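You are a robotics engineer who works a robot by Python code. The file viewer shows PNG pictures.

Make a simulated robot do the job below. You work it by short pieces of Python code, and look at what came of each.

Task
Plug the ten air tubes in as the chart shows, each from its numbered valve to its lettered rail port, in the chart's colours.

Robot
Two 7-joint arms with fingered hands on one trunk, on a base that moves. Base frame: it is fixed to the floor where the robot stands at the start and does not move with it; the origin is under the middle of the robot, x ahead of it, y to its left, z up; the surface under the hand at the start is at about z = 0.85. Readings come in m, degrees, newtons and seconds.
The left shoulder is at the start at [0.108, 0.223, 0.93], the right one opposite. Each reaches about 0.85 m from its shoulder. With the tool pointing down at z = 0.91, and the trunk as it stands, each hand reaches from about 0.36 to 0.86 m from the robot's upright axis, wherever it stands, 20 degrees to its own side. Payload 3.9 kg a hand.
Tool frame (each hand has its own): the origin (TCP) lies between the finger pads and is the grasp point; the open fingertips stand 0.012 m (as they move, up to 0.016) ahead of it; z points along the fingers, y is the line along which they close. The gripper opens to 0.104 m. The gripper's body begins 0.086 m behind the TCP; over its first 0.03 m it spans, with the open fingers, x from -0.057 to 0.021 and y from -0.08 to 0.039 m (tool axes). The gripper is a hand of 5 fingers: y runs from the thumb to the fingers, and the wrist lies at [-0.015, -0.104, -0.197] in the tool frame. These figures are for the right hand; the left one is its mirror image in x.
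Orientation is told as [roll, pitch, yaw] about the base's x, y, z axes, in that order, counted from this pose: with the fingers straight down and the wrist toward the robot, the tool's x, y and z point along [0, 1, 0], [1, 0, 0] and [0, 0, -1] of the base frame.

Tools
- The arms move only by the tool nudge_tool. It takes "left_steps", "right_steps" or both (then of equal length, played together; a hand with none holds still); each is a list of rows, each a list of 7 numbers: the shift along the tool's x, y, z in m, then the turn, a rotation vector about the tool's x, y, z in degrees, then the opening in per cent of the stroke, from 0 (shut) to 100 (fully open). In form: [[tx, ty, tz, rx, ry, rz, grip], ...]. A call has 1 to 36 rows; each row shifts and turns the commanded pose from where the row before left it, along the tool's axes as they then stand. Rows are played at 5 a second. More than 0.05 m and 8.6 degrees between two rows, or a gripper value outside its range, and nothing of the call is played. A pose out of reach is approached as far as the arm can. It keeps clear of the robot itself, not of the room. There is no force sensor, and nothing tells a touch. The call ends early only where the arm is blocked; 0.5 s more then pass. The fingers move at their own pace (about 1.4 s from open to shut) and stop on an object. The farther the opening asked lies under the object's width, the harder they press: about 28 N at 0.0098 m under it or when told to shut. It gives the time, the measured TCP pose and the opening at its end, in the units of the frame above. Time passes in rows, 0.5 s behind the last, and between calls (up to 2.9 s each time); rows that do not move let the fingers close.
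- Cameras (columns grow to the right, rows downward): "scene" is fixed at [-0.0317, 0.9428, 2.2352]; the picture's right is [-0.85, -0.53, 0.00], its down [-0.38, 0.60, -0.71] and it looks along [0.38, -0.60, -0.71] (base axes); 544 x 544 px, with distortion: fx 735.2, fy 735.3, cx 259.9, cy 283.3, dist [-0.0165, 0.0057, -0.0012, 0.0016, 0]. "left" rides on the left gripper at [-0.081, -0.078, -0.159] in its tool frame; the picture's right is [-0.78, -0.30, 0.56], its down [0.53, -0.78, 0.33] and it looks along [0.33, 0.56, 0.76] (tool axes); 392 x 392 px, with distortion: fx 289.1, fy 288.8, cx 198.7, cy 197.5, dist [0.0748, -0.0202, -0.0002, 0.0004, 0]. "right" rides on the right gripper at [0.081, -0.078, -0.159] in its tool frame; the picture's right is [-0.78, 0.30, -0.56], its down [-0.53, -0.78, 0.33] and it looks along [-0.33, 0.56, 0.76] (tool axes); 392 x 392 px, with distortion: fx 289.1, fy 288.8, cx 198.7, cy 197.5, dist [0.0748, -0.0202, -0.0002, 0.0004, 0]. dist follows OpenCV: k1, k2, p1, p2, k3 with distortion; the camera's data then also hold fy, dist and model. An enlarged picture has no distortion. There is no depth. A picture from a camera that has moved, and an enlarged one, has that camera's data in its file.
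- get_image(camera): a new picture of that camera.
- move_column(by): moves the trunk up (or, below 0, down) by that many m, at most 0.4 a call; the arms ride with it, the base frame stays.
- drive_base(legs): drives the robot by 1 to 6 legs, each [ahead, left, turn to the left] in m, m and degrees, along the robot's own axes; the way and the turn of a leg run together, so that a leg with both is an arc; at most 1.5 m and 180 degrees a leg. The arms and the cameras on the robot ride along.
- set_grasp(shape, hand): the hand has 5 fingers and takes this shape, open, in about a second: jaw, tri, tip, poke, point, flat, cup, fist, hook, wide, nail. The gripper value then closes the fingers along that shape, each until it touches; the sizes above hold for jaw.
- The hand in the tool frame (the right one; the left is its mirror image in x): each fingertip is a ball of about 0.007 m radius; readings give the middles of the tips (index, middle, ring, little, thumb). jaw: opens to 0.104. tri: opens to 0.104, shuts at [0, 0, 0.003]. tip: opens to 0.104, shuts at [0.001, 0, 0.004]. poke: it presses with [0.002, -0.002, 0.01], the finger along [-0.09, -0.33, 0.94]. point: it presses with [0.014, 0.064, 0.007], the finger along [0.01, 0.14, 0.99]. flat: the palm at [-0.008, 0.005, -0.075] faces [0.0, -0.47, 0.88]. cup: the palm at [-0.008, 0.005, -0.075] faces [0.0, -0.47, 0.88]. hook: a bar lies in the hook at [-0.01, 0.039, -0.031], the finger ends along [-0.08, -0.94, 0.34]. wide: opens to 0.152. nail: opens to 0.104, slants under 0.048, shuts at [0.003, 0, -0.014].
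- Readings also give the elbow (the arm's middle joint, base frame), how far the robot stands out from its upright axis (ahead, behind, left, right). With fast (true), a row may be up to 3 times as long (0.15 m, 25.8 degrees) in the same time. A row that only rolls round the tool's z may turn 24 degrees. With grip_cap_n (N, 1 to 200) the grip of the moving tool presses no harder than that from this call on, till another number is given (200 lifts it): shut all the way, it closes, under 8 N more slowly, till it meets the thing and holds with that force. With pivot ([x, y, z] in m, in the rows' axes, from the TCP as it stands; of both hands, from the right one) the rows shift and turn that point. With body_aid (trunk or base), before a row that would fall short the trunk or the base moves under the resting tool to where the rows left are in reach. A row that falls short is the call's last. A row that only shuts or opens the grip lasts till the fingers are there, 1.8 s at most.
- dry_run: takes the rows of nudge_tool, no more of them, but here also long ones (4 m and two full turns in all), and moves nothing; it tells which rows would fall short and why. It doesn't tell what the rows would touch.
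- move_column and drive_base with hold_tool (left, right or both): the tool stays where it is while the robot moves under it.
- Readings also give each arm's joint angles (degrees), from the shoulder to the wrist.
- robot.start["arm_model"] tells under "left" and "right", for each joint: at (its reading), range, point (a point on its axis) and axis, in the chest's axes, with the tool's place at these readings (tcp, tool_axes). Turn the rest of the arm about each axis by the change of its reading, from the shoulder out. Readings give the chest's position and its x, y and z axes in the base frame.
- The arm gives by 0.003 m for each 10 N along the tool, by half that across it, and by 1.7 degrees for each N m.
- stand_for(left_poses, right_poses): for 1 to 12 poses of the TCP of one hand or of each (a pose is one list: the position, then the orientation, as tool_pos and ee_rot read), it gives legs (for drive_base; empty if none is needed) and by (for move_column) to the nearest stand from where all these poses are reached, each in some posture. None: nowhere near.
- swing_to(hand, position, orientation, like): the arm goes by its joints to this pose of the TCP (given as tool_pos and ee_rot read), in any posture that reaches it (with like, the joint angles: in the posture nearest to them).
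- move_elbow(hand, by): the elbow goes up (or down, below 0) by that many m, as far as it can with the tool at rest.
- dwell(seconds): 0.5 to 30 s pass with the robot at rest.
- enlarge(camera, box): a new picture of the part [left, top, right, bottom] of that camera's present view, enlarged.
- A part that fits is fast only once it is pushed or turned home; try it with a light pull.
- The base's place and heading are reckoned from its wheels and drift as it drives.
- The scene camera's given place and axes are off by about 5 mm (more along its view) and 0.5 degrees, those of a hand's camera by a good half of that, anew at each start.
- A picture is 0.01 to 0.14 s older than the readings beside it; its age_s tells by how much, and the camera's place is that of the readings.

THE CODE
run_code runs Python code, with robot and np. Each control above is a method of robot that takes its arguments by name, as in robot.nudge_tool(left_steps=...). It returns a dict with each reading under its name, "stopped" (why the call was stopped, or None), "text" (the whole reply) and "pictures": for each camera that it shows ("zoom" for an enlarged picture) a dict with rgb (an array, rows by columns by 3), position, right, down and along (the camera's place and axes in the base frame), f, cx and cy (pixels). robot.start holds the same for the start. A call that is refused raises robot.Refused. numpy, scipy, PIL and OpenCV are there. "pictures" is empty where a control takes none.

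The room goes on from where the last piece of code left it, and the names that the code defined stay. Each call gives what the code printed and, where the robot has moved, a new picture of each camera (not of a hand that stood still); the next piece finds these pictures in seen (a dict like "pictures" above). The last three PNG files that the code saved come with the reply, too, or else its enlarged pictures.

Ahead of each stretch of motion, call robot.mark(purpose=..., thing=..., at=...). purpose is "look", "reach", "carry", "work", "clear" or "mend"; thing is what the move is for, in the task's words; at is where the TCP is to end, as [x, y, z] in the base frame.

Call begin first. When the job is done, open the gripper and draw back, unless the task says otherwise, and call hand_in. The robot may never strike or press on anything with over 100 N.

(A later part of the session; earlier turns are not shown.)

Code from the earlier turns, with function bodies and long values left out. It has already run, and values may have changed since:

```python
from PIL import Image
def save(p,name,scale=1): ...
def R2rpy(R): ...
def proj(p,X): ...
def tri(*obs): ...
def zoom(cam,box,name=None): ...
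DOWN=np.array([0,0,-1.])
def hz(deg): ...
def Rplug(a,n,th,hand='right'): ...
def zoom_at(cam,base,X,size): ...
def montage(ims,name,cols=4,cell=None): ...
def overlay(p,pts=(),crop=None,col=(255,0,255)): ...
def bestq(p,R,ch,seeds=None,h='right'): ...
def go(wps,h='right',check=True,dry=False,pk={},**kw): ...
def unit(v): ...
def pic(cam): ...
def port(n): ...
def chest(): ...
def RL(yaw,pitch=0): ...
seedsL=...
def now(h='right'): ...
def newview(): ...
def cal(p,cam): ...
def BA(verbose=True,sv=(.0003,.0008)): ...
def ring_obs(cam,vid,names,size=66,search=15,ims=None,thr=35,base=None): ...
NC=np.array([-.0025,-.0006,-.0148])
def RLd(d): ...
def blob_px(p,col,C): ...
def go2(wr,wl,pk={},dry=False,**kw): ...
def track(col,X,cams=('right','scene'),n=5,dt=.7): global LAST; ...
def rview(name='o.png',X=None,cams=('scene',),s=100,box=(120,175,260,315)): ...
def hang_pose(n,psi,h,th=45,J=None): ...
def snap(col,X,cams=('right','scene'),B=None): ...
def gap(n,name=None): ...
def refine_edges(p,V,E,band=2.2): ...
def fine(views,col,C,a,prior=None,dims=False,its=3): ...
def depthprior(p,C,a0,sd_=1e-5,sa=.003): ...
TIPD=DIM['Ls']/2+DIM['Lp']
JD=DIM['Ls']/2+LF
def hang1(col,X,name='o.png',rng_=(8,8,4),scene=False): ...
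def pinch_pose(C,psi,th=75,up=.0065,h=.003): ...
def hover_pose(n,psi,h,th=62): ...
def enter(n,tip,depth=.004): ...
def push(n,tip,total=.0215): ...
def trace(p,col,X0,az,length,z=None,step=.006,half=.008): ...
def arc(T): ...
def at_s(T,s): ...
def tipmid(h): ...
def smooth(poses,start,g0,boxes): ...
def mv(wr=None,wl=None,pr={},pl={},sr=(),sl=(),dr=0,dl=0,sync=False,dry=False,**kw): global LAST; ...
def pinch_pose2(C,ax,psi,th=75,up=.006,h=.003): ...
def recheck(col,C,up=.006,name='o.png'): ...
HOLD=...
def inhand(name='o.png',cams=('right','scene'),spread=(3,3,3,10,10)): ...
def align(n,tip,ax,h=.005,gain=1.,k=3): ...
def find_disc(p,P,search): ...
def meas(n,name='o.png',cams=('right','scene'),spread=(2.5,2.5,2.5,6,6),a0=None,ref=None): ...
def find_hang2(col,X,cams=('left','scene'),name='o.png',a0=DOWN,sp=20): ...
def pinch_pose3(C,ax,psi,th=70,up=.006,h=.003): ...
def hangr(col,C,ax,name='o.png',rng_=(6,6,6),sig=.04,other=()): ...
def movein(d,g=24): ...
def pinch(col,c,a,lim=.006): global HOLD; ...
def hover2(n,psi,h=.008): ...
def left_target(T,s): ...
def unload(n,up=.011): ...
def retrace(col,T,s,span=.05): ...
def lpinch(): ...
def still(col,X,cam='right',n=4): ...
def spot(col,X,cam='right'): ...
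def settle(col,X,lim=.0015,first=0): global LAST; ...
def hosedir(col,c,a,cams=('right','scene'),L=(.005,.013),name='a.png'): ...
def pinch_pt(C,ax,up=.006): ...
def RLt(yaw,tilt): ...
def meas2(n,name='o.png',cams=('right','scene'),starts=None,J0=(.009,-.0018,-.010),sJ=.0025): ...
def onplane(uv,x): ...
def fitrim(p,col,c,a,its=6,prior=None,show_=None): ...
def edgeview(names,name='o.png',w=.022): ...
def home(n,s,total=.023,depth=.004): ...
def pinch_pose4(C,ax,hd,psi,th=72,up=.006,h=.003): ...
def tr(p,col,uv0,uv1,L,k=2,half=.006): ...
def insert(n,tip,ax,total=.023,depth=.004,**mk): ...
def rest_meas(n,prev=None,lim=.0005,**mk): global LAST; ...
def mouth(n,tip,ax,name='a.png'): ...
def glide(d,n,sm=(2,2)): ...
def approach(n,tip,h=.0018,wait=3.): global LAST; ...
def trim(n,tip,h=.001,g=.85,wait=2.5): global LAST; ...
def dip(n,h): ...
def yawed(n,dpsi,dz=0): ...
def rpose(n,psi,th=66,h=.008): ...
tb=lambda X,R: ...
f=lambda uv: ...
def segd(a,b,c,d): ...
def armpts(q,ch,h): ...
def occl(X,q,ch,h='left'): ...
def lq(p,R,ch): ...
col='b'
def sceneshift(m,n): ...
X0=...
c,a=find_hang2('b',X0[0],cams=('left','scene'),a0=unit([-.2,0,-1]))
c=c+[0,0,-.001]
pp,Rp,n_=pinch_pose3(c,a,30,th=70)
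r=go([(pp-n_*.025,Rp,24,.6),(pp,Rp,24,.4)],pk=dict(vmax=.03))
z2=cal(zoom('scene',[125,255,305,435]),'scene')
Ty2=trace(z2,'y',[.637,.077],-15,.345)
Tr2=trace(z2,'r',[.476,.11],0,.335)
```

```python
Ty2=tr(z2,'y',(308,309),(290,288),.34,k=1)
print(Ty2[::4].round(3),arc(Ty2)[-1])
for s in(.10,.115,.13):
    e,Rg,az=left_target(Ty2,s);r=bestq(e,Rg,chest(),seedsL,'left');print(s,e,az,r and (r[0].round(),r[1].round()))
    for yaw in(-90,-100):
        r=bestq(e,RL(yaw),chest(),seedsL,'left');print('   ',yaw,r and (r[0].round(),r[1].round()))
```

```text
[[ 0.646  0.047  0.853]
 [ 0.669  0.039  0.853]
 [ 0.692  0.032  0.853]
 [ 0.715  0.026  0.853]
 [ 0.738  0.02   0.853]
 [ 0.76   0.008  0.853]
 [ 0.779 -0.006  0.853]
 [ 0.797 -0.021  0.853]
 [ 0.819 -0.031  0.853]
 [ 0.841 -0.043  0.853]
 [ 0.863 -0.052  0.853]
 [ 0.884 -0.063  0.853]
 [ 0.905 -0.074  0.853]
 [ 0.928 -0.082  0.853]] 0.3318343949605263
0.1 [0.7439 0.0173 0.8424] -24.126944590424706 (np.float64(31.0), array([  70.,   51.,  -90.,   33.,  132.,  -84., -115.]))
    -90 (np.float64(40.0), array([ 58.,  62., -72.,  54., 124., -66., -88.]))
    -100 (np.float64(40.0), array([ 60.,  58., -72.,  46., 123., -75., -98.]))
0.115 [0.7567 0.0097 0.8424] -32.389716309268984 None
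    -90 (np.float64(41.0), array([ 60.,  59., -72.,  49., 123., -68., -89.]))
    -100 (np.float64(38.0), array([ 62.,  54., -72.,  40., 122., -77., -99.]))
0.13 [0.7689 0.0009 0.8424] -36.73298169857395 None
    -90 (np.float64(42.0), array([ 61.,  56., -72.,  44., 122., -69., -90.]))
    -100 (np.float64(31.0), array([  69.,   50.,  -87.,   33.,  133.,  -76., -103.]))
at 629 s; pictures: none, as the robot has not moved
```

```python
n='K';psi=30;Rl=RL(-100);XL=at_s(Ty2,.105)[0];XL[2]=.8572;eL=XL-Rl@NC
tl,Rl0=now('left');t,R=now()
Rh=Rplug(DOWN,hz(psi),67);ph=port(n)+[0,0,.008+TIPD+JD]-Rh@np.array([.0087,-.0015,-.0086]);print(ph,eL)
robot.mark(purpose='carry',thing='blue tube plug to rail port K',at=[float(x) for x in ph])
wl=[(tl+[0,0,.003],Rl0,22,.08),(tl+[.005,.01,.035],Rl0,22),([.60,-.22,1.18],RL(-80),20),([.70,-.05,1.06],RL(-95),18),(eL+[0,0,.045],Rl,18)]
r=mv([(ph+[0,-.002,.04],Rh,0),(ph,Rh,0,.4)],wl,pr=dict(vmax=.015,wmax=4),pl=dict(vmax=.04),sr=(3,2),dr=6)
HOLD['a']=now()[1].T@DOWN;HOLD['c']=np.array([.0087,-.0015,-.0086])+HOLD['a']*JD
tip,ax,t,R=meas(n,spread=(4,4,4,12,12));mouth(n,tip,ax)
```

```text
[ 0.4428 -0.4439  0.9639] [0.7487 0.0156 0.8424]
21 rows
t 634.1 stop None | [0.4426, -0.4437, 0.9643] [-67.0, 0.2, 120.1] open 0.0 q [44.8, 52.9, -59.4, 103.3, -48.3, 53.9, 25.4] elb [0.0458, -0.6909, 1.0777] chest [0.0877, -0.1822, 1.2202]
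t 634.1 stop None | [0.7479, 0.0148, 0.89] [-0.3, 0.4, -99.8] open 0.0193 q [75.0, 61.7, -91.4, 51.3, 132.2, -73.4, -95.5] elb [0.4978, 0.1727, 1.1717] chest [0.0877, -0.1822, 1.2202]
tip-port mm [-6.35  3.74  8.91] lean deg [-8.  7.] J [ 8.3 -3.5 -9. ] ring shift [([-0.75, -0.05], 38), ([-0.01, 0.07], 32)] [(60, 65), (66, 30)] 0.5
at 634 s; pictures: scene, right, left, o.png, a.png
```

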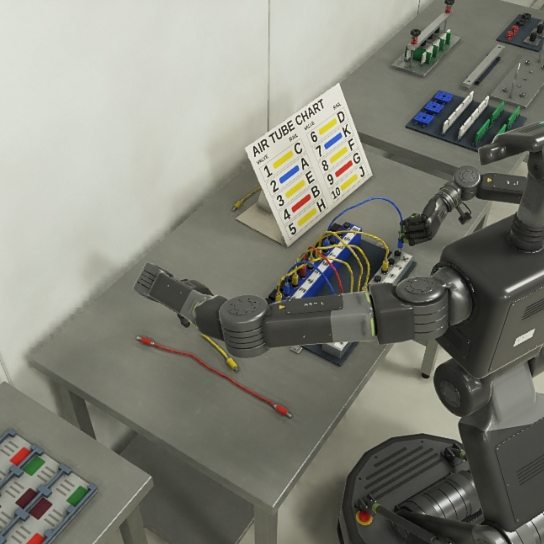

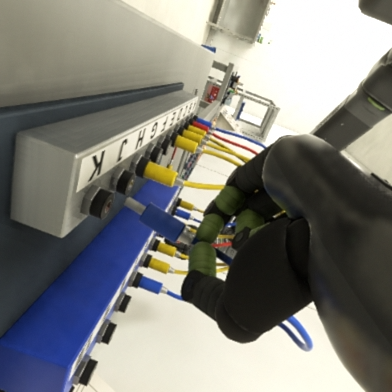

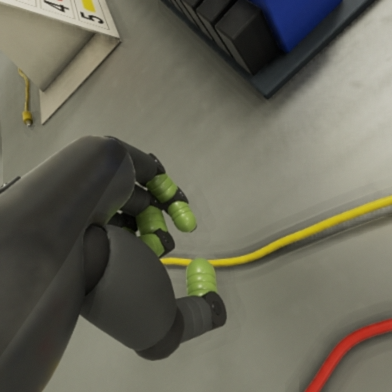

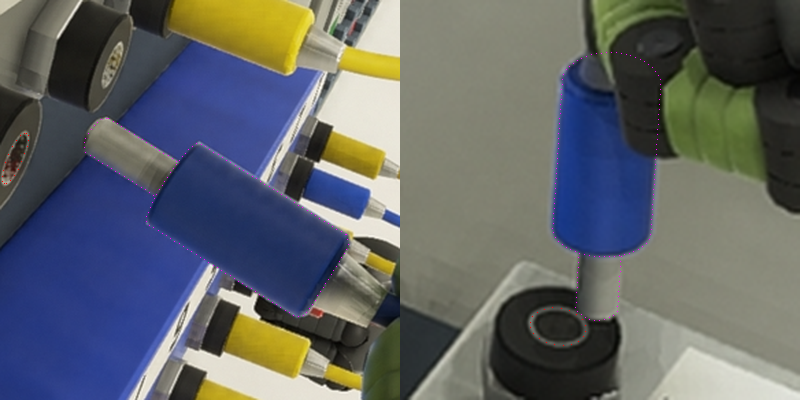

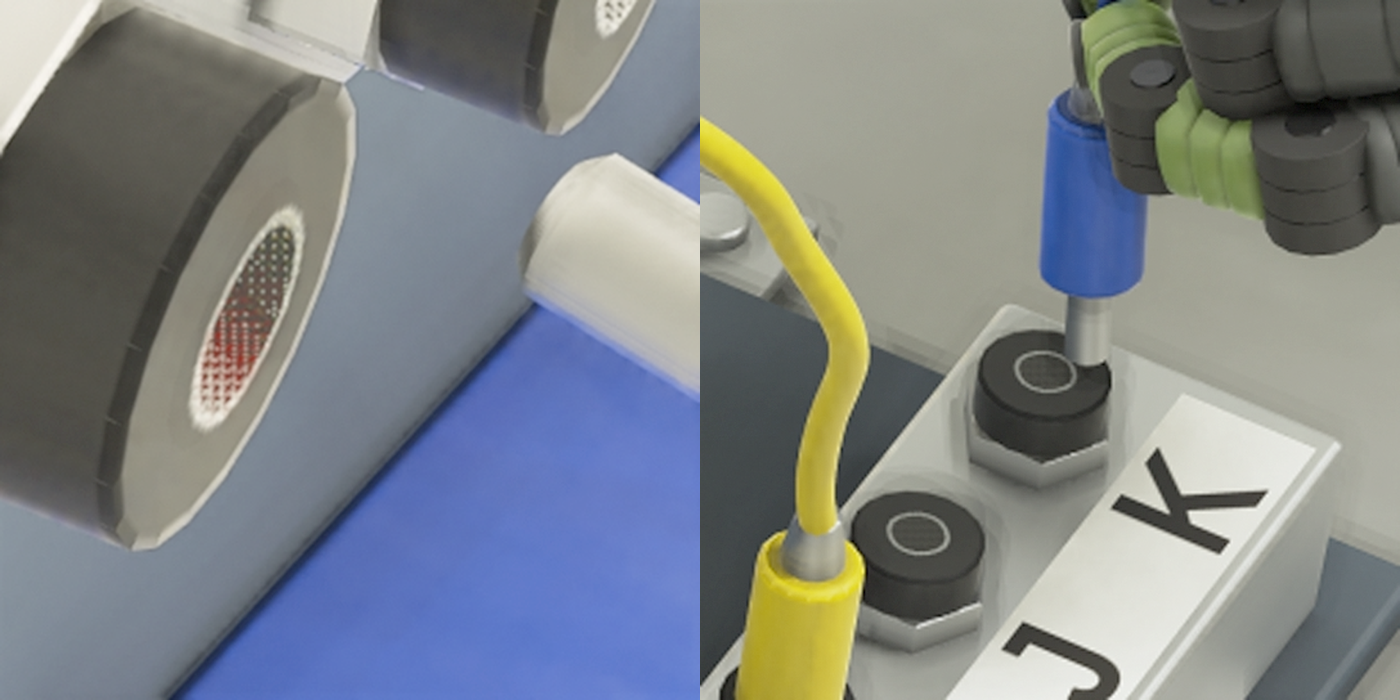

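```python
robot.mark(purpose='work',thing='blue tube plug into rail port K',at=[float(x) for x in t+port(n)-tip-[0,0,.0134]])
align(n,tip,ax,h=.0022,gain=.9,k=5);LAST=robot.dwell(seconds=2.)
tip,ax,t,R=meas(n,spread=(2,2,2,4,4));mouth(n,tip,ax)
```

```text
t 635.4 stop None | [0.4414, -0.4412, 0.959] [-69.8, 9.2, 119.8] open 0.0 q [43.5, 54.3, -59.7, 107.1, -54.2, 49.3, 21.3] elb [0.0395, -0.6949, 1.0765] chest [0.0876, -0.1822, 1.2202]
tip-port mm [-1.23 -0.01  2.71] lean deg [-1.4  1.4] J [ 8.9 -3.9 -9.5] ring shift [([0.06, 0.08], 26), ([-0.01, 0.07], 23)] [(48, 64), (60, 28)] 0.52
at 637 s; pictures: scene, right, o.png, a.png
```

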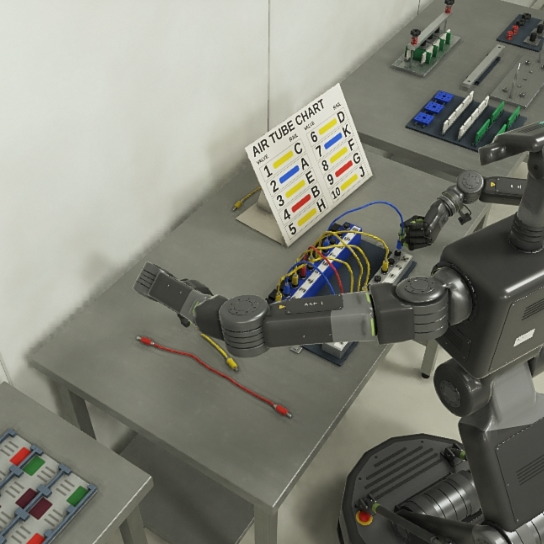

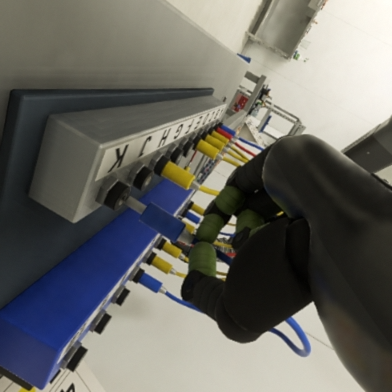

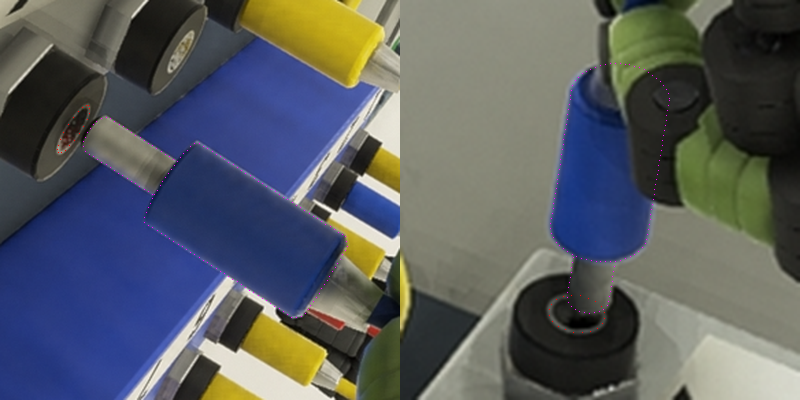

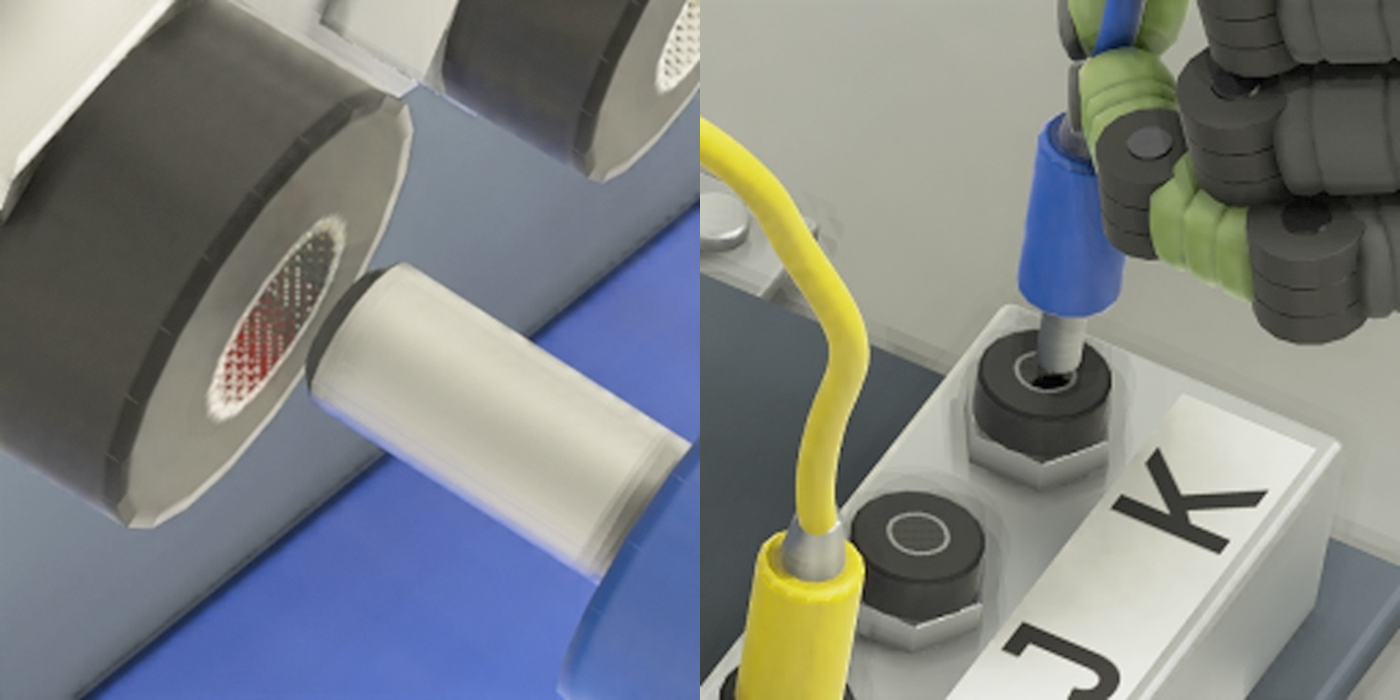

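```python
tip,ax=trim(n,tip,h=.0013,g=1.,wait=1.2)
```

```text
t 638.3 stop None | [0.4427, -0.4414, 0.9559] [-69.8, 9.2, 119.8] open 0.0 q [43.5, 54.1, -59.9, 106.9, -54.3, 49.2, 21.2] elb [0.0381, -0.692, 1.0753] chest [0.0876, -0.1822, 1.2202]
tip-port mm [0.09 0.36 0.43] lean deg [-1.3  1.7] J [  9.2  -4.5 -10.6] ring shift [(None, 11), ([-0.01, 0.07], 21)] [(46, 62), (60, 29)] 0.5
at 640 s; pictures: scene, o.png, a.png
```

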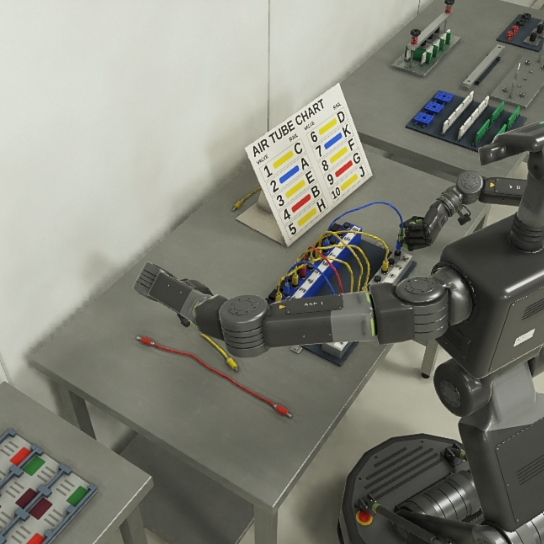

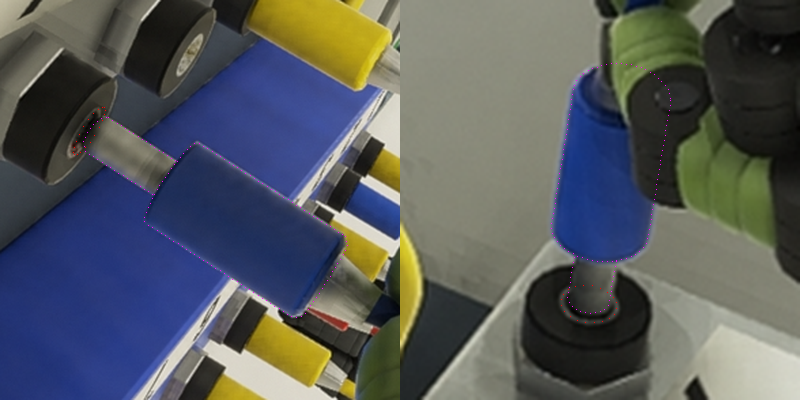

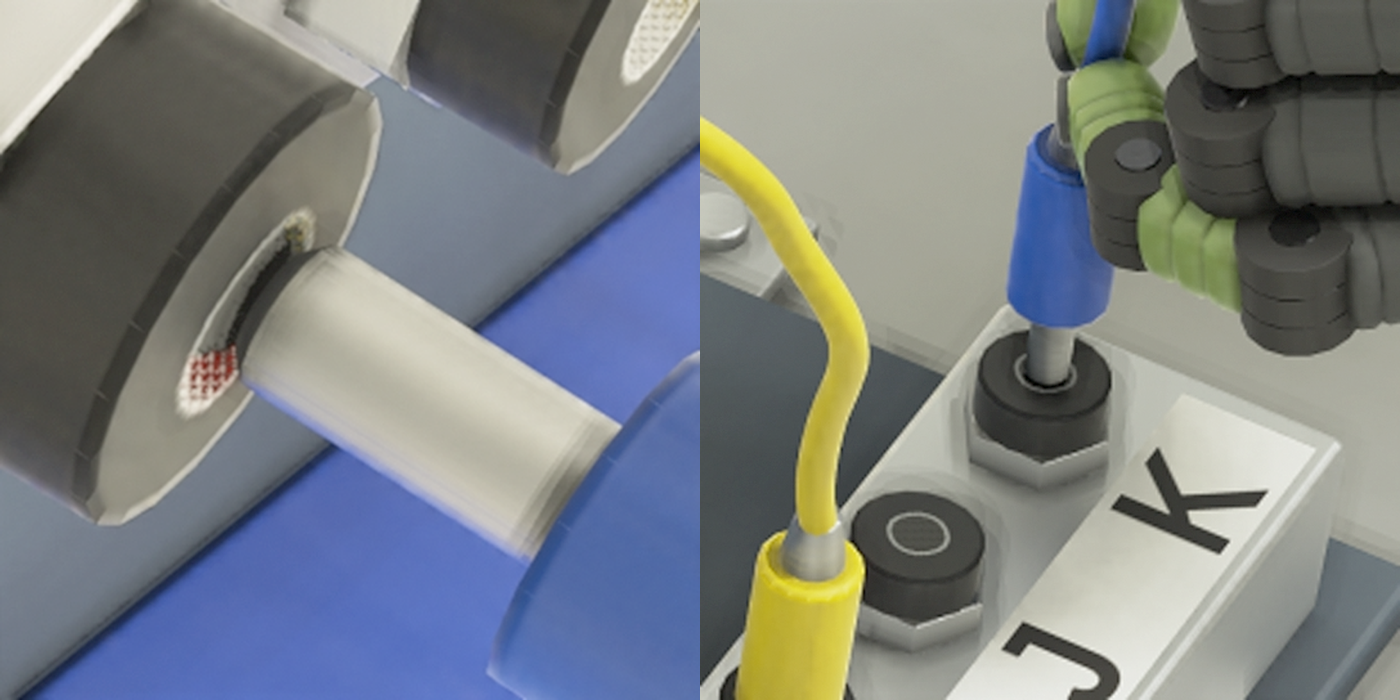

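```python
dip(n,.0006)
```

```text
t 640.1 stop None | [0.4415, -0.442, 0.9533] [-69.8, 9.2, 119.8] open 0.0 q [43.2, 53.9, -59.9, 106.4, -54.3, 49.2, 20.7] elb [0.0373, -0.6938, 1.0768] chest [0.0876, -0.1822, 1.2202]
at 640 s; pictures: scene, right, b.png
```

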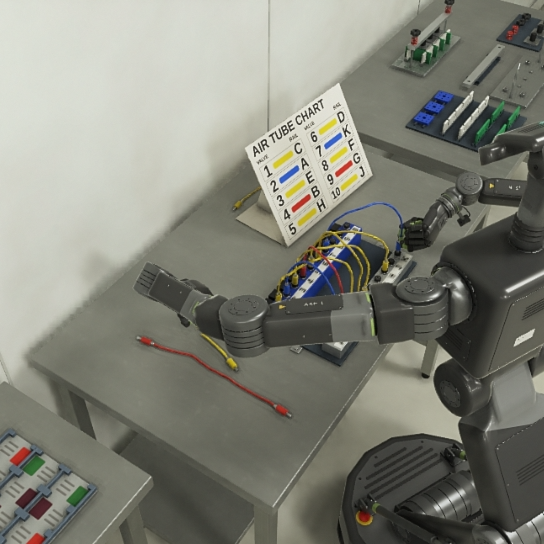

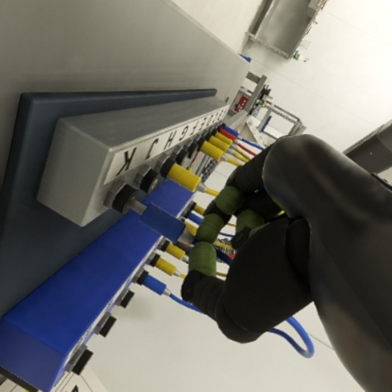

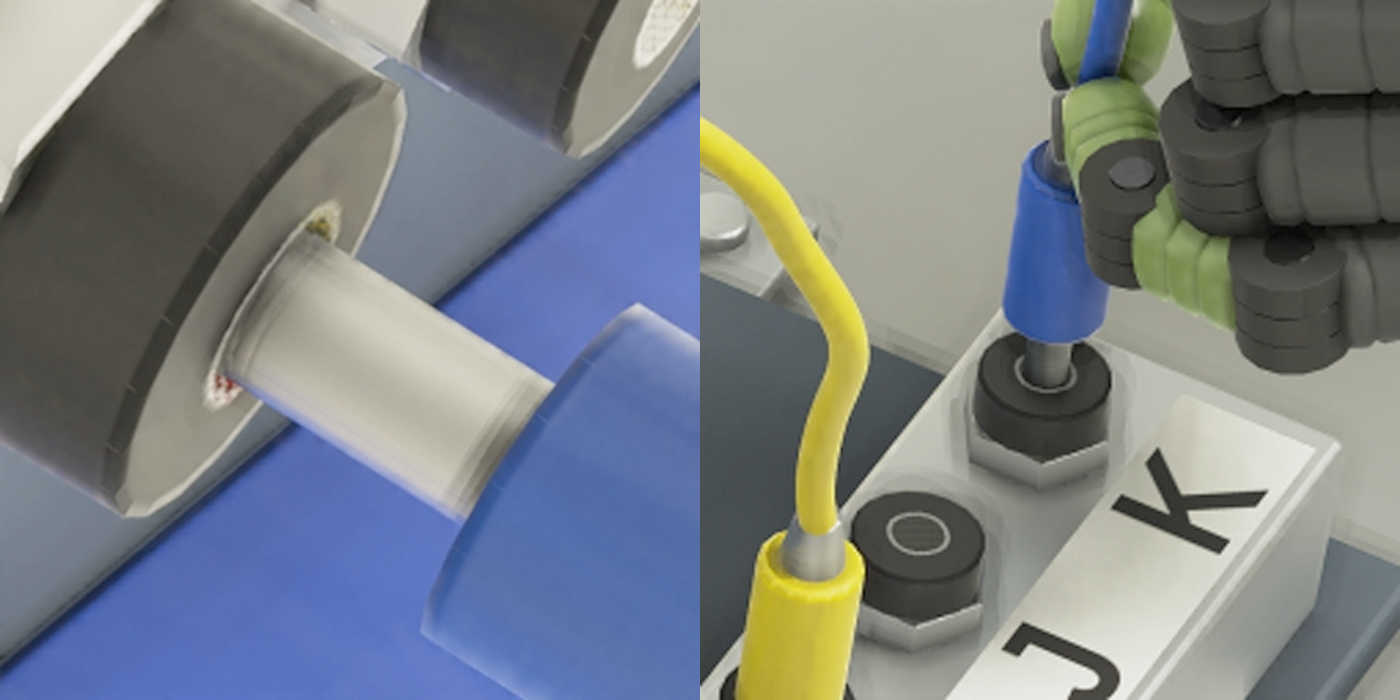

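```python
home(n,[-.0007,.0008],total=.0232,depth=.003);Image.open('a.png').save('b.png');unload(n,.010)
```

```text
t 641.8 stop None | [0.4423, -0.4413, 0.9387] [-70.1, 9.3, 119.7] open 0.0 q [41.6, 53.0, -60.1, 104.9, -54.3, 49.0, 18.2] elb [0.0413, -0.6897, 1.0648] chest [0.0865, -0.1809, 1.2204]
t 643.0 stop None | [0.4417, -0.4411, 0.9412] [-69.6, 9.1, 119.9] open 0.0 q [42.0, 53.3, -60.1, 105.5, -54.4, 49.1, 19.2] elb [0.0403, -0.6917, 1.0686] chest [0.0878, -0.1814, 1.2213]
at 643 s; pictures: scene, right, b.png, a.png
```

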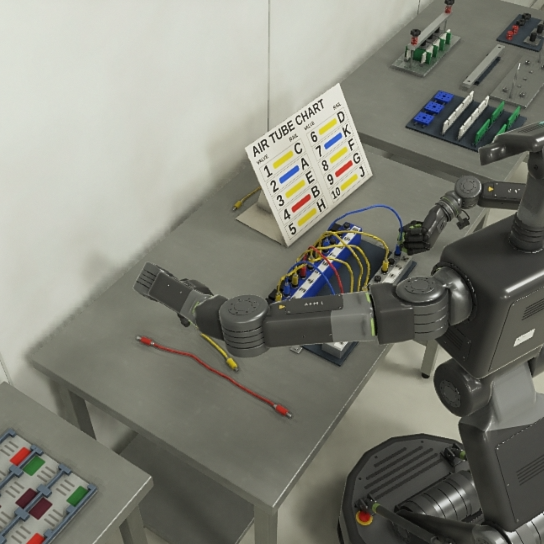

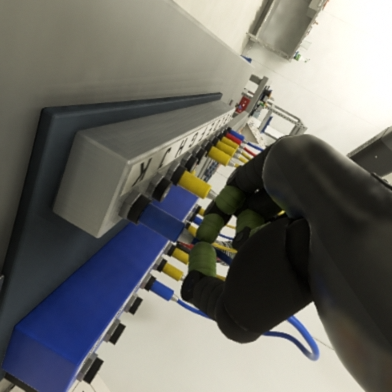

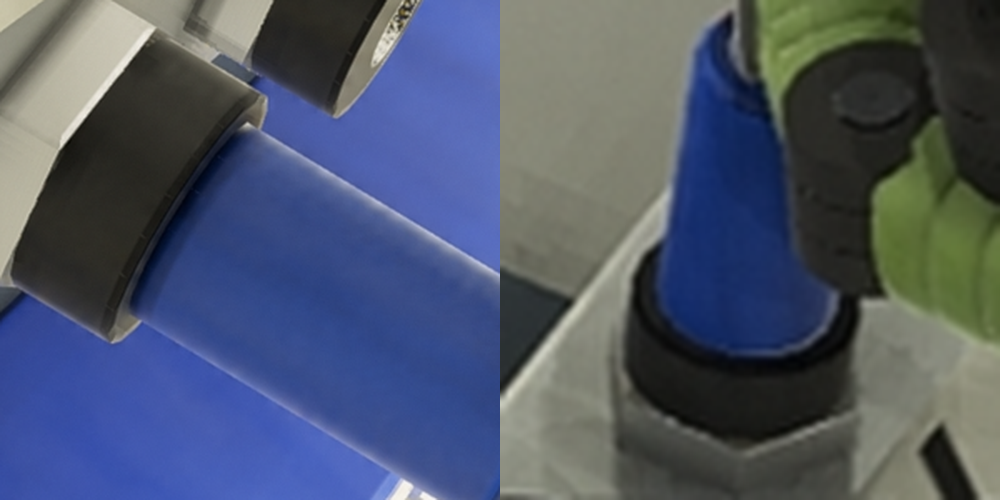

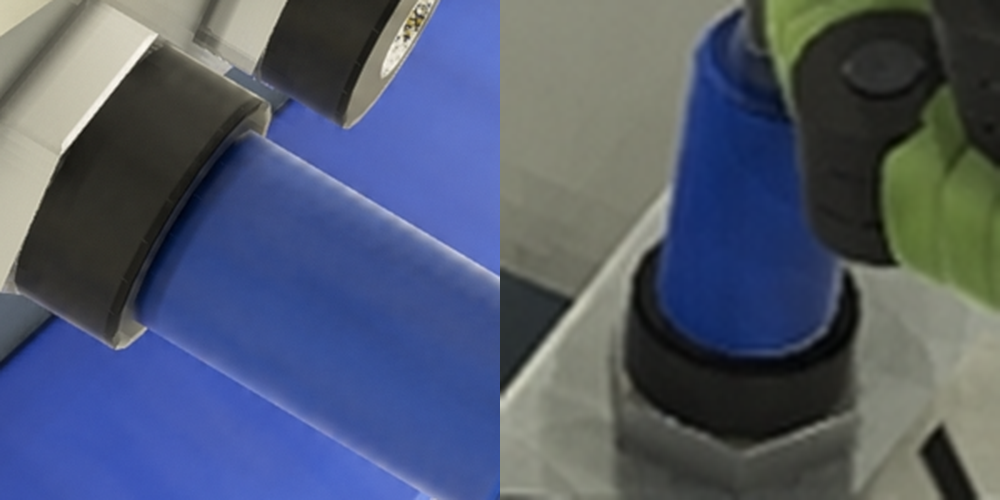

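```python
p=cal(pic('left'),'left');Tn=trace(p,'y',Ty2[5][:2],-17,.085);print(Tn[::2].round(4),XL)
dd=[np.min(np.linalg.norm(Ty2[None,:,:2]-q[:2],axis=2)) for q in Tn]
# lateral offset of the hand camera's trace from the fixed camera's
off=np.median([q[1]-np.interp(q[0],Ty2[:,0],Ty2[:,1]) for q in Tn[-6:]]);print('off',off)
XL2=XL+[0,off,0];eL=XL2-Rl@NC;t,R=now();e=t-R[:,2]*.055+[0,-.006,.012]
robot.mark(purpose='reach',thing='yellow tube for valve 8',at=[float(x) for x in eL])
r=mv([(t-R[:,2]*.012+[0,0,.002],R,20,.3),(e,Rplug(DOWN,hz(32),68),24)],[(eL+[0,0,.012],Rl,16,.5),(eL,Rl,16,.15)],pr=dict(vmax=.025))
lpinch();gap('K','a.png')
```

```text
[[0.6745 0.0372 0.853 ]
 [0.686  0.0339 0.853 ]
 [0.6976 0.0309 0.853 ]
 [0.7092 0.0275 0.853 ]
 [0.7209 0.0249 0.853 ]
 [0.7326 0.0222 0.853 ]
 [0.7438 0.0175 0.853 ]
 [0.7543 0.0113 0.853 ]] [0.7463 0.0166 0.8572]
off -0.0004239031157007682
7 rows
t 645.4 stop None | [0.3968, -0.4691, 0.9716] [-68.0, 0.4, 121.8] open 0.0242 q [40.1, 61.0, -55.5, 106.8, -42.5, 58.0, 18.9] elb [0.0054, -0.7028, 1.0951] chest [0.0878, -0.1829, 1.2219]
t 645.4 stop None | [0.7488, 0.0141, 0.843] [0.3, -0.1, -100.3] open 0.0169 q [68.5, 57.7, -89.2, 44.7, 134.2, -71.8, -101.6] elb [0.5032, 0.1609, 1.1474] chest [0.0878, -0.1829, 1.2219]
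tip z before closing [0.7468 0.0148 0.8566]
t 646.2 stop None | [0.7489, 0.0137, 0.8432] [0.3, -0.2, -100.3] open 0.0052 q [68.5, 57.7, -89.2, 44.8, 134.2, -71.8, -101.5] elb [0.4994, 0.1572, 1.1465] chest [0.0879, -0.183, 1.2219]
[-0.0036, 0.0073, -0.0139] [-0.0017, -0.0101, -0.0146]
t 648.7 stop None | [0.7478, 0.0138, 0.8697] [0.2, 0.0, -100.3] open 0.0001 q [72.7, 60.1, -91.7, 48.7, 134.0, -72.3, -98.6] elb [0.5001, 0.1653, 1.1665] chest [0.0883, -0.1827, 1.2219]
[-0.004, 0.0045, -0.013] [-0.0032, -0.0096, -0.0149]
at 649 s; pictures: scene, right, left, o.png, a.png
```

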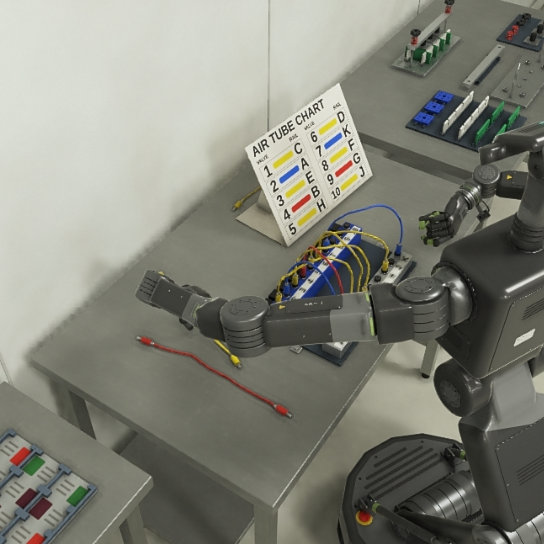

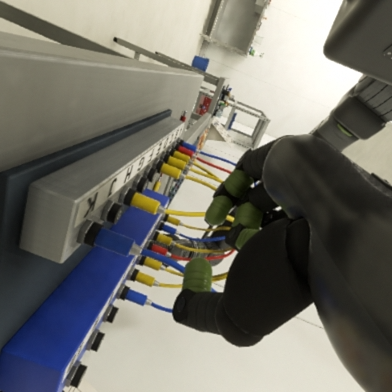

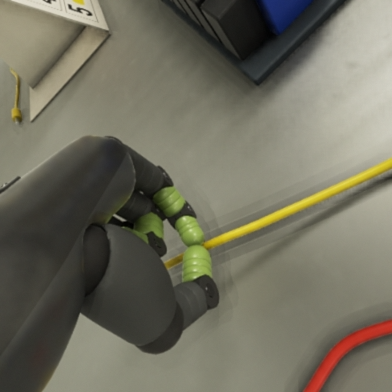

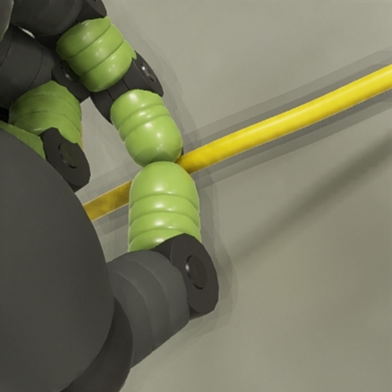

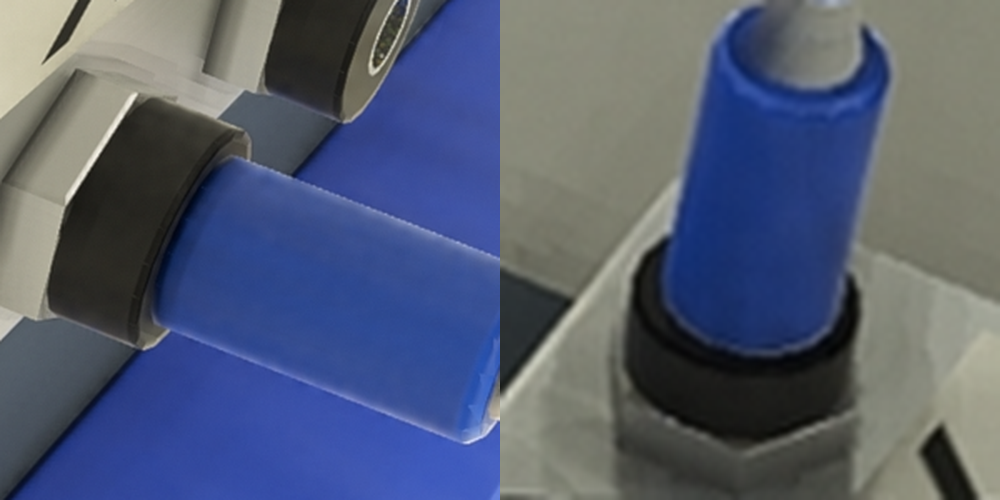

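```python
n='8';col='y';psi=47;vy=port(n)[1]
Cexp=np.array([.63,vy-.035,1.02]);pw,Rw=pinch_pose(Cexp,psi,th=67)[:2];pw=pw-hz(psi)*.06;print(pw)
wl=[([.755,-.025,1.0],RL(-97),0),([.735,-.12,1.18],RL(-93),0),([.66,-.29,1.24],RL(-90),0),([.56,vy-.03,1.235],RL(-90),0)]
wr=[([.405,-.53,1.0],Rplug(DOWN,hz(34),68),24),([.50,-.525,1.035],Rplug(DOWN,hz(42),67),24),(pw,Rw,24)]
robot.mark(purpose='carry',thing='yellow tube to valve 8',at=[.56,float(vy-.03),1.235])
r=mv(wr,wl,pl=dict(vmax=.03,acc=1),sl=(5,5,3),pr=dict(vmax=.025),dr=-1)
LAST=robot.dwell(seconds=4.)
```

```text
[ 0.5956 -0.4489  1.0469]
35 rows
t 657.1 stop None | [0.5955, -0.4494, 1.046] [-67.0, 0.0, 136.9] open 0.0242 q [70.9, 19.7, -60.1, 49.8, -47.2, 90.2, 18.8] elb [0.2486, -0.6181, 1.1245] chest [0.0897, -0.1836, 1.2234]
t 657.1 stop None | [0.5617, -0.4101, 1.2344] [0.0, 0.2, -89.6] open 0.0001 q [116.5, 25.1, -91.2, 79.6, 115.5, -66.8, -6.5] elb [0.5231, -0.0164, 1.3577] chest [0.0897, -0.1836, 1.2234]
at 662 s; pictures: scene, right, left
```

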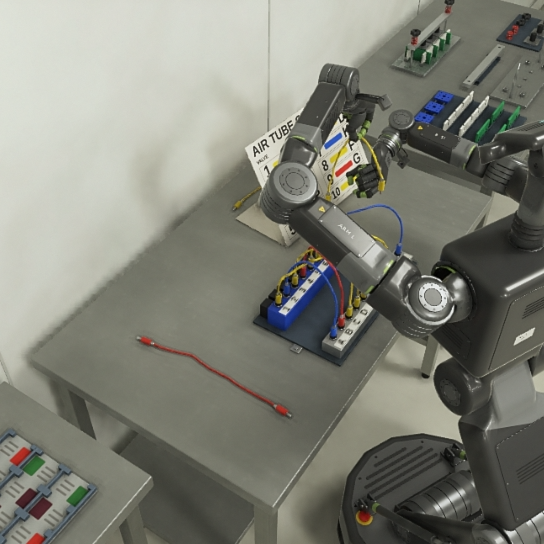

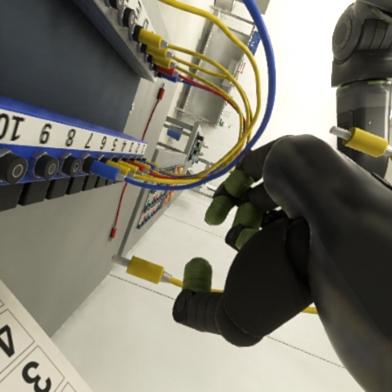

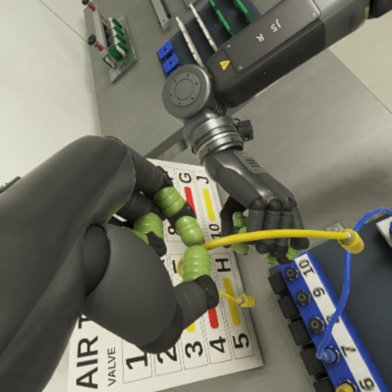

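```python
Xs=tri((cal(pic('right'),'right'),(146,270)),(cal(pic('left'),'left'),(246,300)));print(Xs)
X=settle(col,Xs[0])
c,a,d=hangr(col,X,DOWN,rng_=(8,8,6),sig=.06,other=('left',))
pp,Rp,n_=pinch_pose3(c,a,psi,th=67);print(pp,now()[0],R2rpy(Rp))
r=bestq(pp,Rp,chest(),[LAST['right_joint angles']]);print(r and r[1].round())
ims=[];v=newview();print(ring_obs('right',v,['8','9','10'],ims=ims,search=40));print(ring_obs('left',v,['8','9','10'],ims=ims,search=25));BA()
```

```text
(array([ 0.6344, -0.4262,  1.0181]), [0.0003, 0.0003])
t 665.3 swing mm 5.7 [ 0.6303 -0.4244  1.0174]
t 670.6 swing mm 2.3 [ 0.6299 -0.4242  1.0169]
t 673.0 swing mm 1.6 [ 0.6302 -0.4244  1.0168]
t 674.9 swing mm 0.6 [ 0.6303 -0.4244  1.0168]
plug [ 0.6308 -0.4221  1.0161] [ 0.089  0.2   -0.976] | in tool [-13.1  -9.3  38. ] theta 55.1 ay 0.07 corr [40.7 32.1 -4.6] [(91, 48), (16, 10)] 0.85
[ 0.635  -0.4185  1.0442] [ 0.5941 -0.4507  1.0463] [-78.9457  -4.1463 137.    ]
[ 71.   7. -56.  27. -43.  95.   5.]
{'8': [1.5, 1.0], '9': [2.0, 1.4], '10': [2.5, 2.1]}
{'8': [-2.9, -8.8], '9': [-2.5, -7.8], '10': [-2.1, -7.0]}
he [-1.3   3.37  2.5  -0.08 -0.31  0.02] +- [0.39 0.36 0.41 0.05 0.05 0.04]
hl [-1.09  1.41  9.37  0.04  0.13 -0.31] +- [0.55 0.48 0.51 0.08 0.09 0.07]
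sc [-1.86  0.5   6.44 -0.52 -0.6  -0.48]
blk [ 0.5973 -0.1072 -0.9415  0.038   0.1548  0.      0.9246  0.9027] zp 0.8563 ep [0.0004 0.0055 0.0111] [0.0006 0.0006 0.0016]
rms 0.37 max 1.3 tips [ 0.  -0.1  0.8  0.3 -0.4 -0.  -0.1  0.3 -0.2 -0.6  1.3  1. ] {('left', 7): [0.17, -0.41, 0.11, 0.1, 0.03, -0.02], ('left', 8): [0.06, 0.33, -0.21, -0.08, 0.02, 0.01], ('right', 7): [0.58, 0.47, 0.46, -0.04, 0.05, -0.02], ('right', 8): [-0.11, -0.09, -0.08, -0.0, -0.01, 0.0]}
at 675 s; pictures: scene, o.png
```

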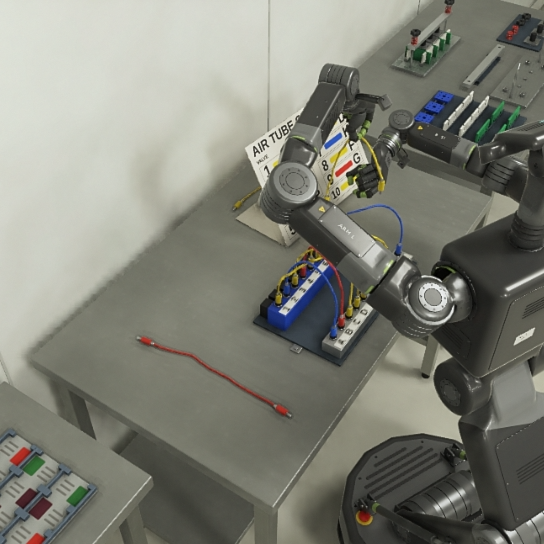

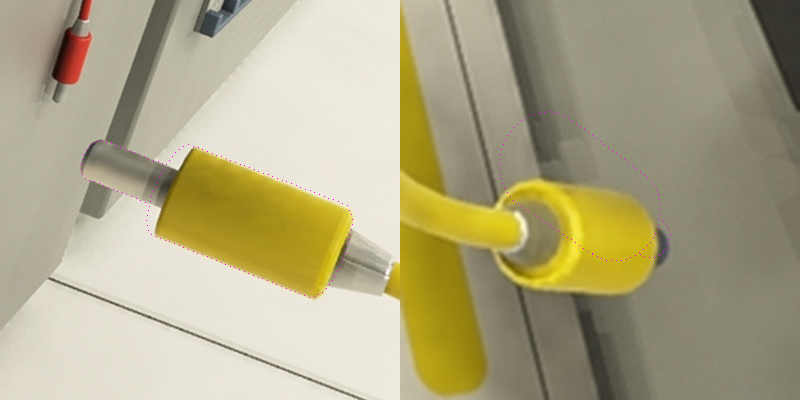

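```python
c,a,d=hangr(col,X+unit(X-cal(pic('right'),'right')['position'])*.008,DOWN,rng_=(10,10,6),sig=.06)
Image.open('o.png').save('a.png')
c,a,d=hangr(col,c,a,rng_=(2,2,2),sig=.06,other=('left',))
pp,Rp,n_=pinch_pose3(c,a,psi,th=67);print(pp,now()[0],R2rpy(Rp))
r=bestq(pp,Rp,chest(),[LAST['right_joint angles']]);print(r and r[1].round())
```

```text
plug [ 0.6343 -0.4149  1.0161] [-0.027 -0.03  -0.999] | in tool [-19.4  -4.9  51.2] theta 69.4 ay -0.0 corr [47.5 45.8 -3.9] [(105, 58)] 0.1
plug [ 0.6342 -0.4154  1.0162] [-0.01   0.007 -1.   ] | in tool [-19.   -5.4  49.8] theta 67.1 ay 0.01 corr [46.9 44.3 -3.8] [(106, 56), (71, 0)] 0.29
[ 0.6409 -0.4063  1.0426] [ 0.5941 -0.4507  1.0463] [-66.9267  -0.6923 137.    ]
[ 75.   6. -62.  31. -48.  92.  14.]
at 675 s; pictures: a.png, o.png
```

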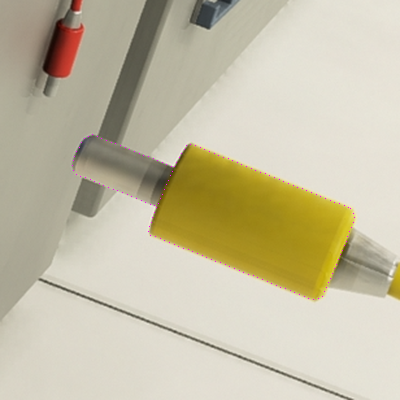

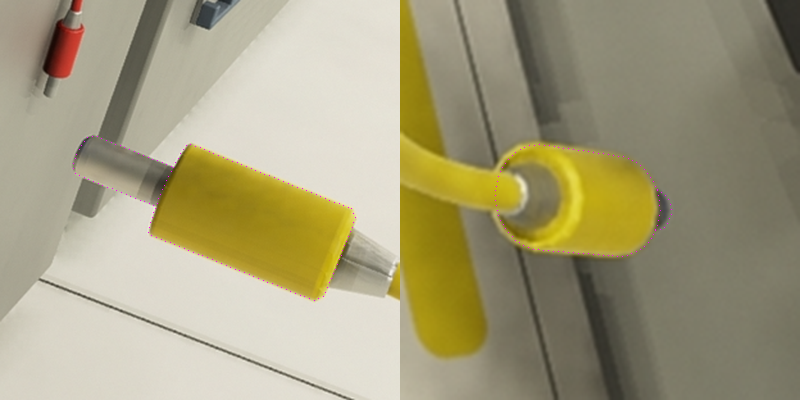

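```python
pp,Rp,n_=pinch_pose3(c,a,43,th=67)
robot.mark(purpose='reach',thing='valve-end plug of the yellow tube',at=[float(x) for x in pp])
r=go([(pp-n_*.025,Rp,24,.6),(pp,Rp,24,.4)],pk=dict(vmax=.03))
if r: print(pinch(col,c,a,lim=.007))
```

```text
t 676.7 stop None | [0.6422, -0.4063, 1.0436] [-67.1, -0.9, 133.4] open 0.0242 q [72.8, 10.6, -60.9, 41.0, -48.6, 85.4, 18.9] elb [0.2844, -0.5769, 1.132] chest [0.0901, -0.1832, 1.2234]
plug [ 0.6381 -0.413   1.0162] [-0.029 -0.028 -0.999] | in tool [ 2.  -1.  -7.1] theta 69.4 ay -0.02 corr [ 2.5  3.  -0.9] [(106, 56)] 0.17
t 679.4 stop None | [0.6436, -0.4015, 1.0425] [-67.1, -0.9, 133.4] open 0.0003 q [72.9, 9.9, -61.0, 40.5, -48.7, 85.1, 18.8] elb [0.2809, -0.5743, 1.133] chest [0.09, -0.1833, 1.2234]
[0.0038, 0.0045, -0.0134] [0.0026, -0.0101, -0.0146]
lean [-1.4 -2. ] a_tool [ 0.936 -0.024  0.351] theta 69.4 J [ 5.6 -3.5 -3.7] [(106, 50)] 0.17
True
at 681 s; pictures: scene, right, o.png, a.png
```

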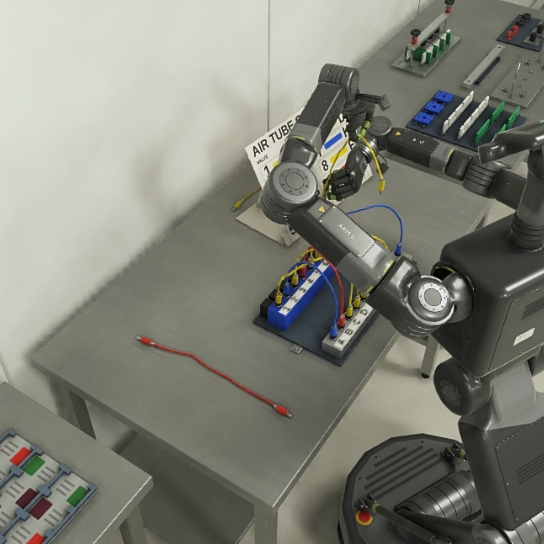

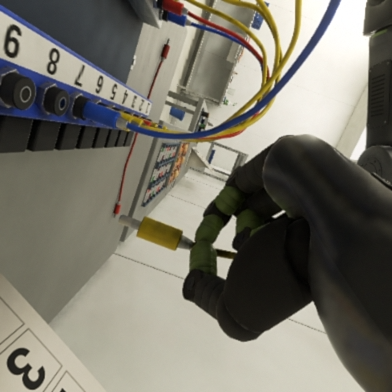

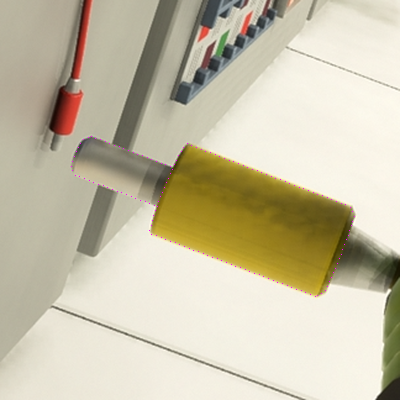

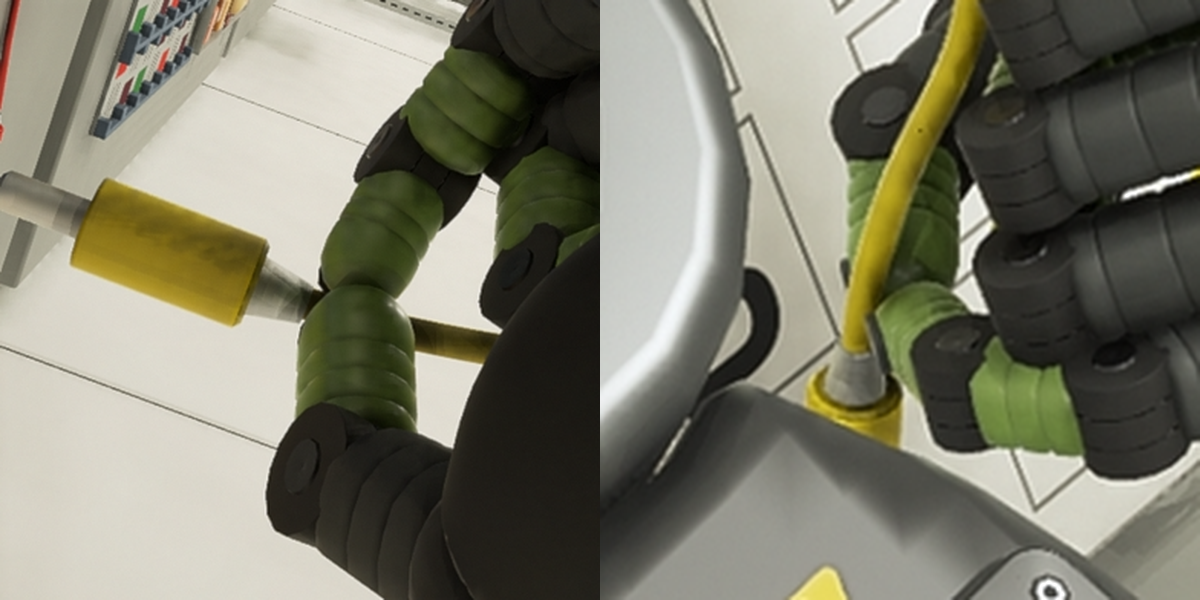

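```python
t,R=now();cc=t+R@HOLD['c'];print(cc)
B_=cal(pic('left'),'left');z=cal(zoom_at('left',B_,t,50),'left');zs=cal(zoom_at('scene',cal(pic('scene'),'scene'),t,24),'scene');zr=zoom('right',[165,205,235,275])
montage([z['rgb'],zs['rgb'],(255*(zr['rgb']/255.)**.6)],'o.png',3,560)
```

```text
[ 0.6434 -0.4081  1.0169]
at 681 s; pictures: o.png
```

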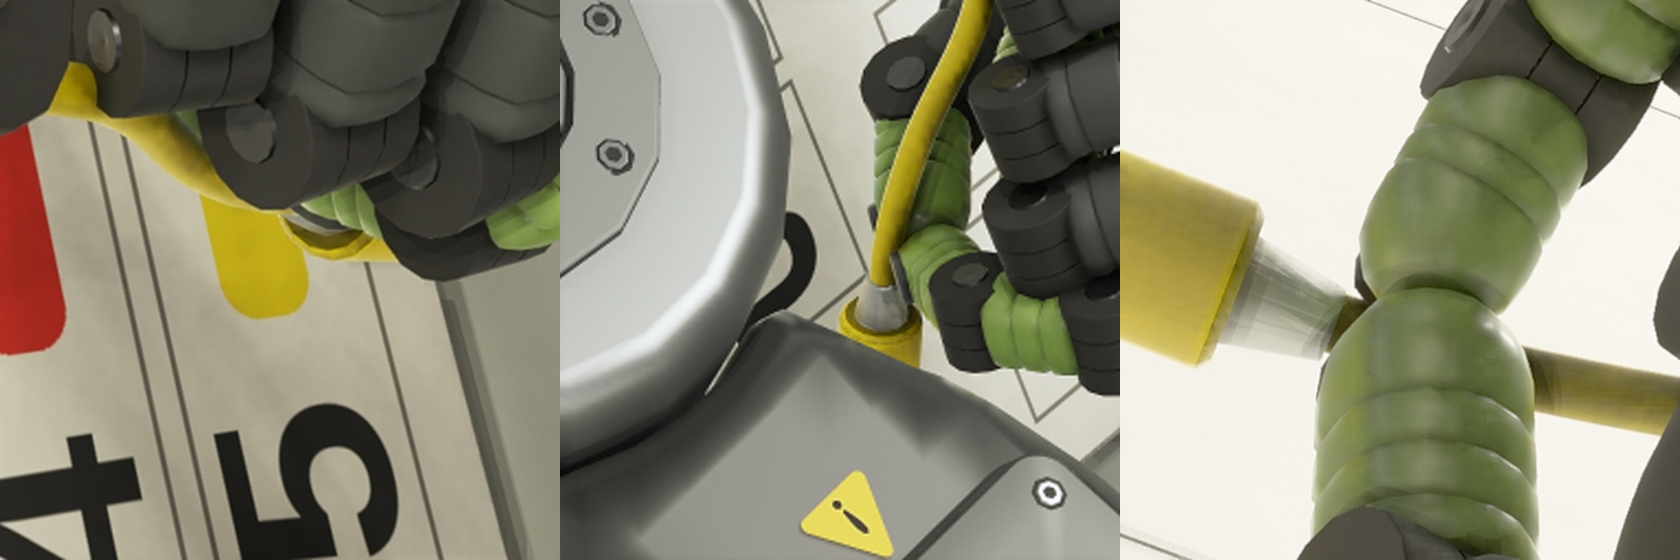

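```python
c0=np.array([.6342,-.4154,1.0162]);pp,Rp,n_=pinch_pose3(c0,DOWN,43,th=82)
robot.mark(purpose='mend',thing='valve-end plug of the yellow tube',at=[float(x) for x in pp])
r=go([(pp-n_*.006,Rp,22)],pk=dict(vmax=.004,wmax=2.5))
X=settle(col,c0,first=2.)
c,a,d=hangr(col,c0,DOWN,rng_=(6,6,4),sig=.06);rview('a.png')
```

```text
t 683.0 stop None | [0.6347, -0.4121, 1.0458] [-81.9, 0.2, 132.8] open 0.0226 q [65.6, 13.4, -54.6, 45.1, -44.1, 83.5, 6.8] elb [0.2621, -0.5846, 1.0964] chest [0.0899, -0.1834, 1.2234]
t 688.3 swing mm 0.3 [ 0.6341 -0.4154  1.0165]
plug [ 0.635  -0.4131  1.0162] [ 0.084  0.046 -0.995] | in tool [ 3.  -0.3 -3.2] theta 76.5 ay -0.02 corr [ 4.8  6.1 -1.4] [(105, 67)] 0.25
at 688 s; pictures: scene, right, o.png, a.png
```

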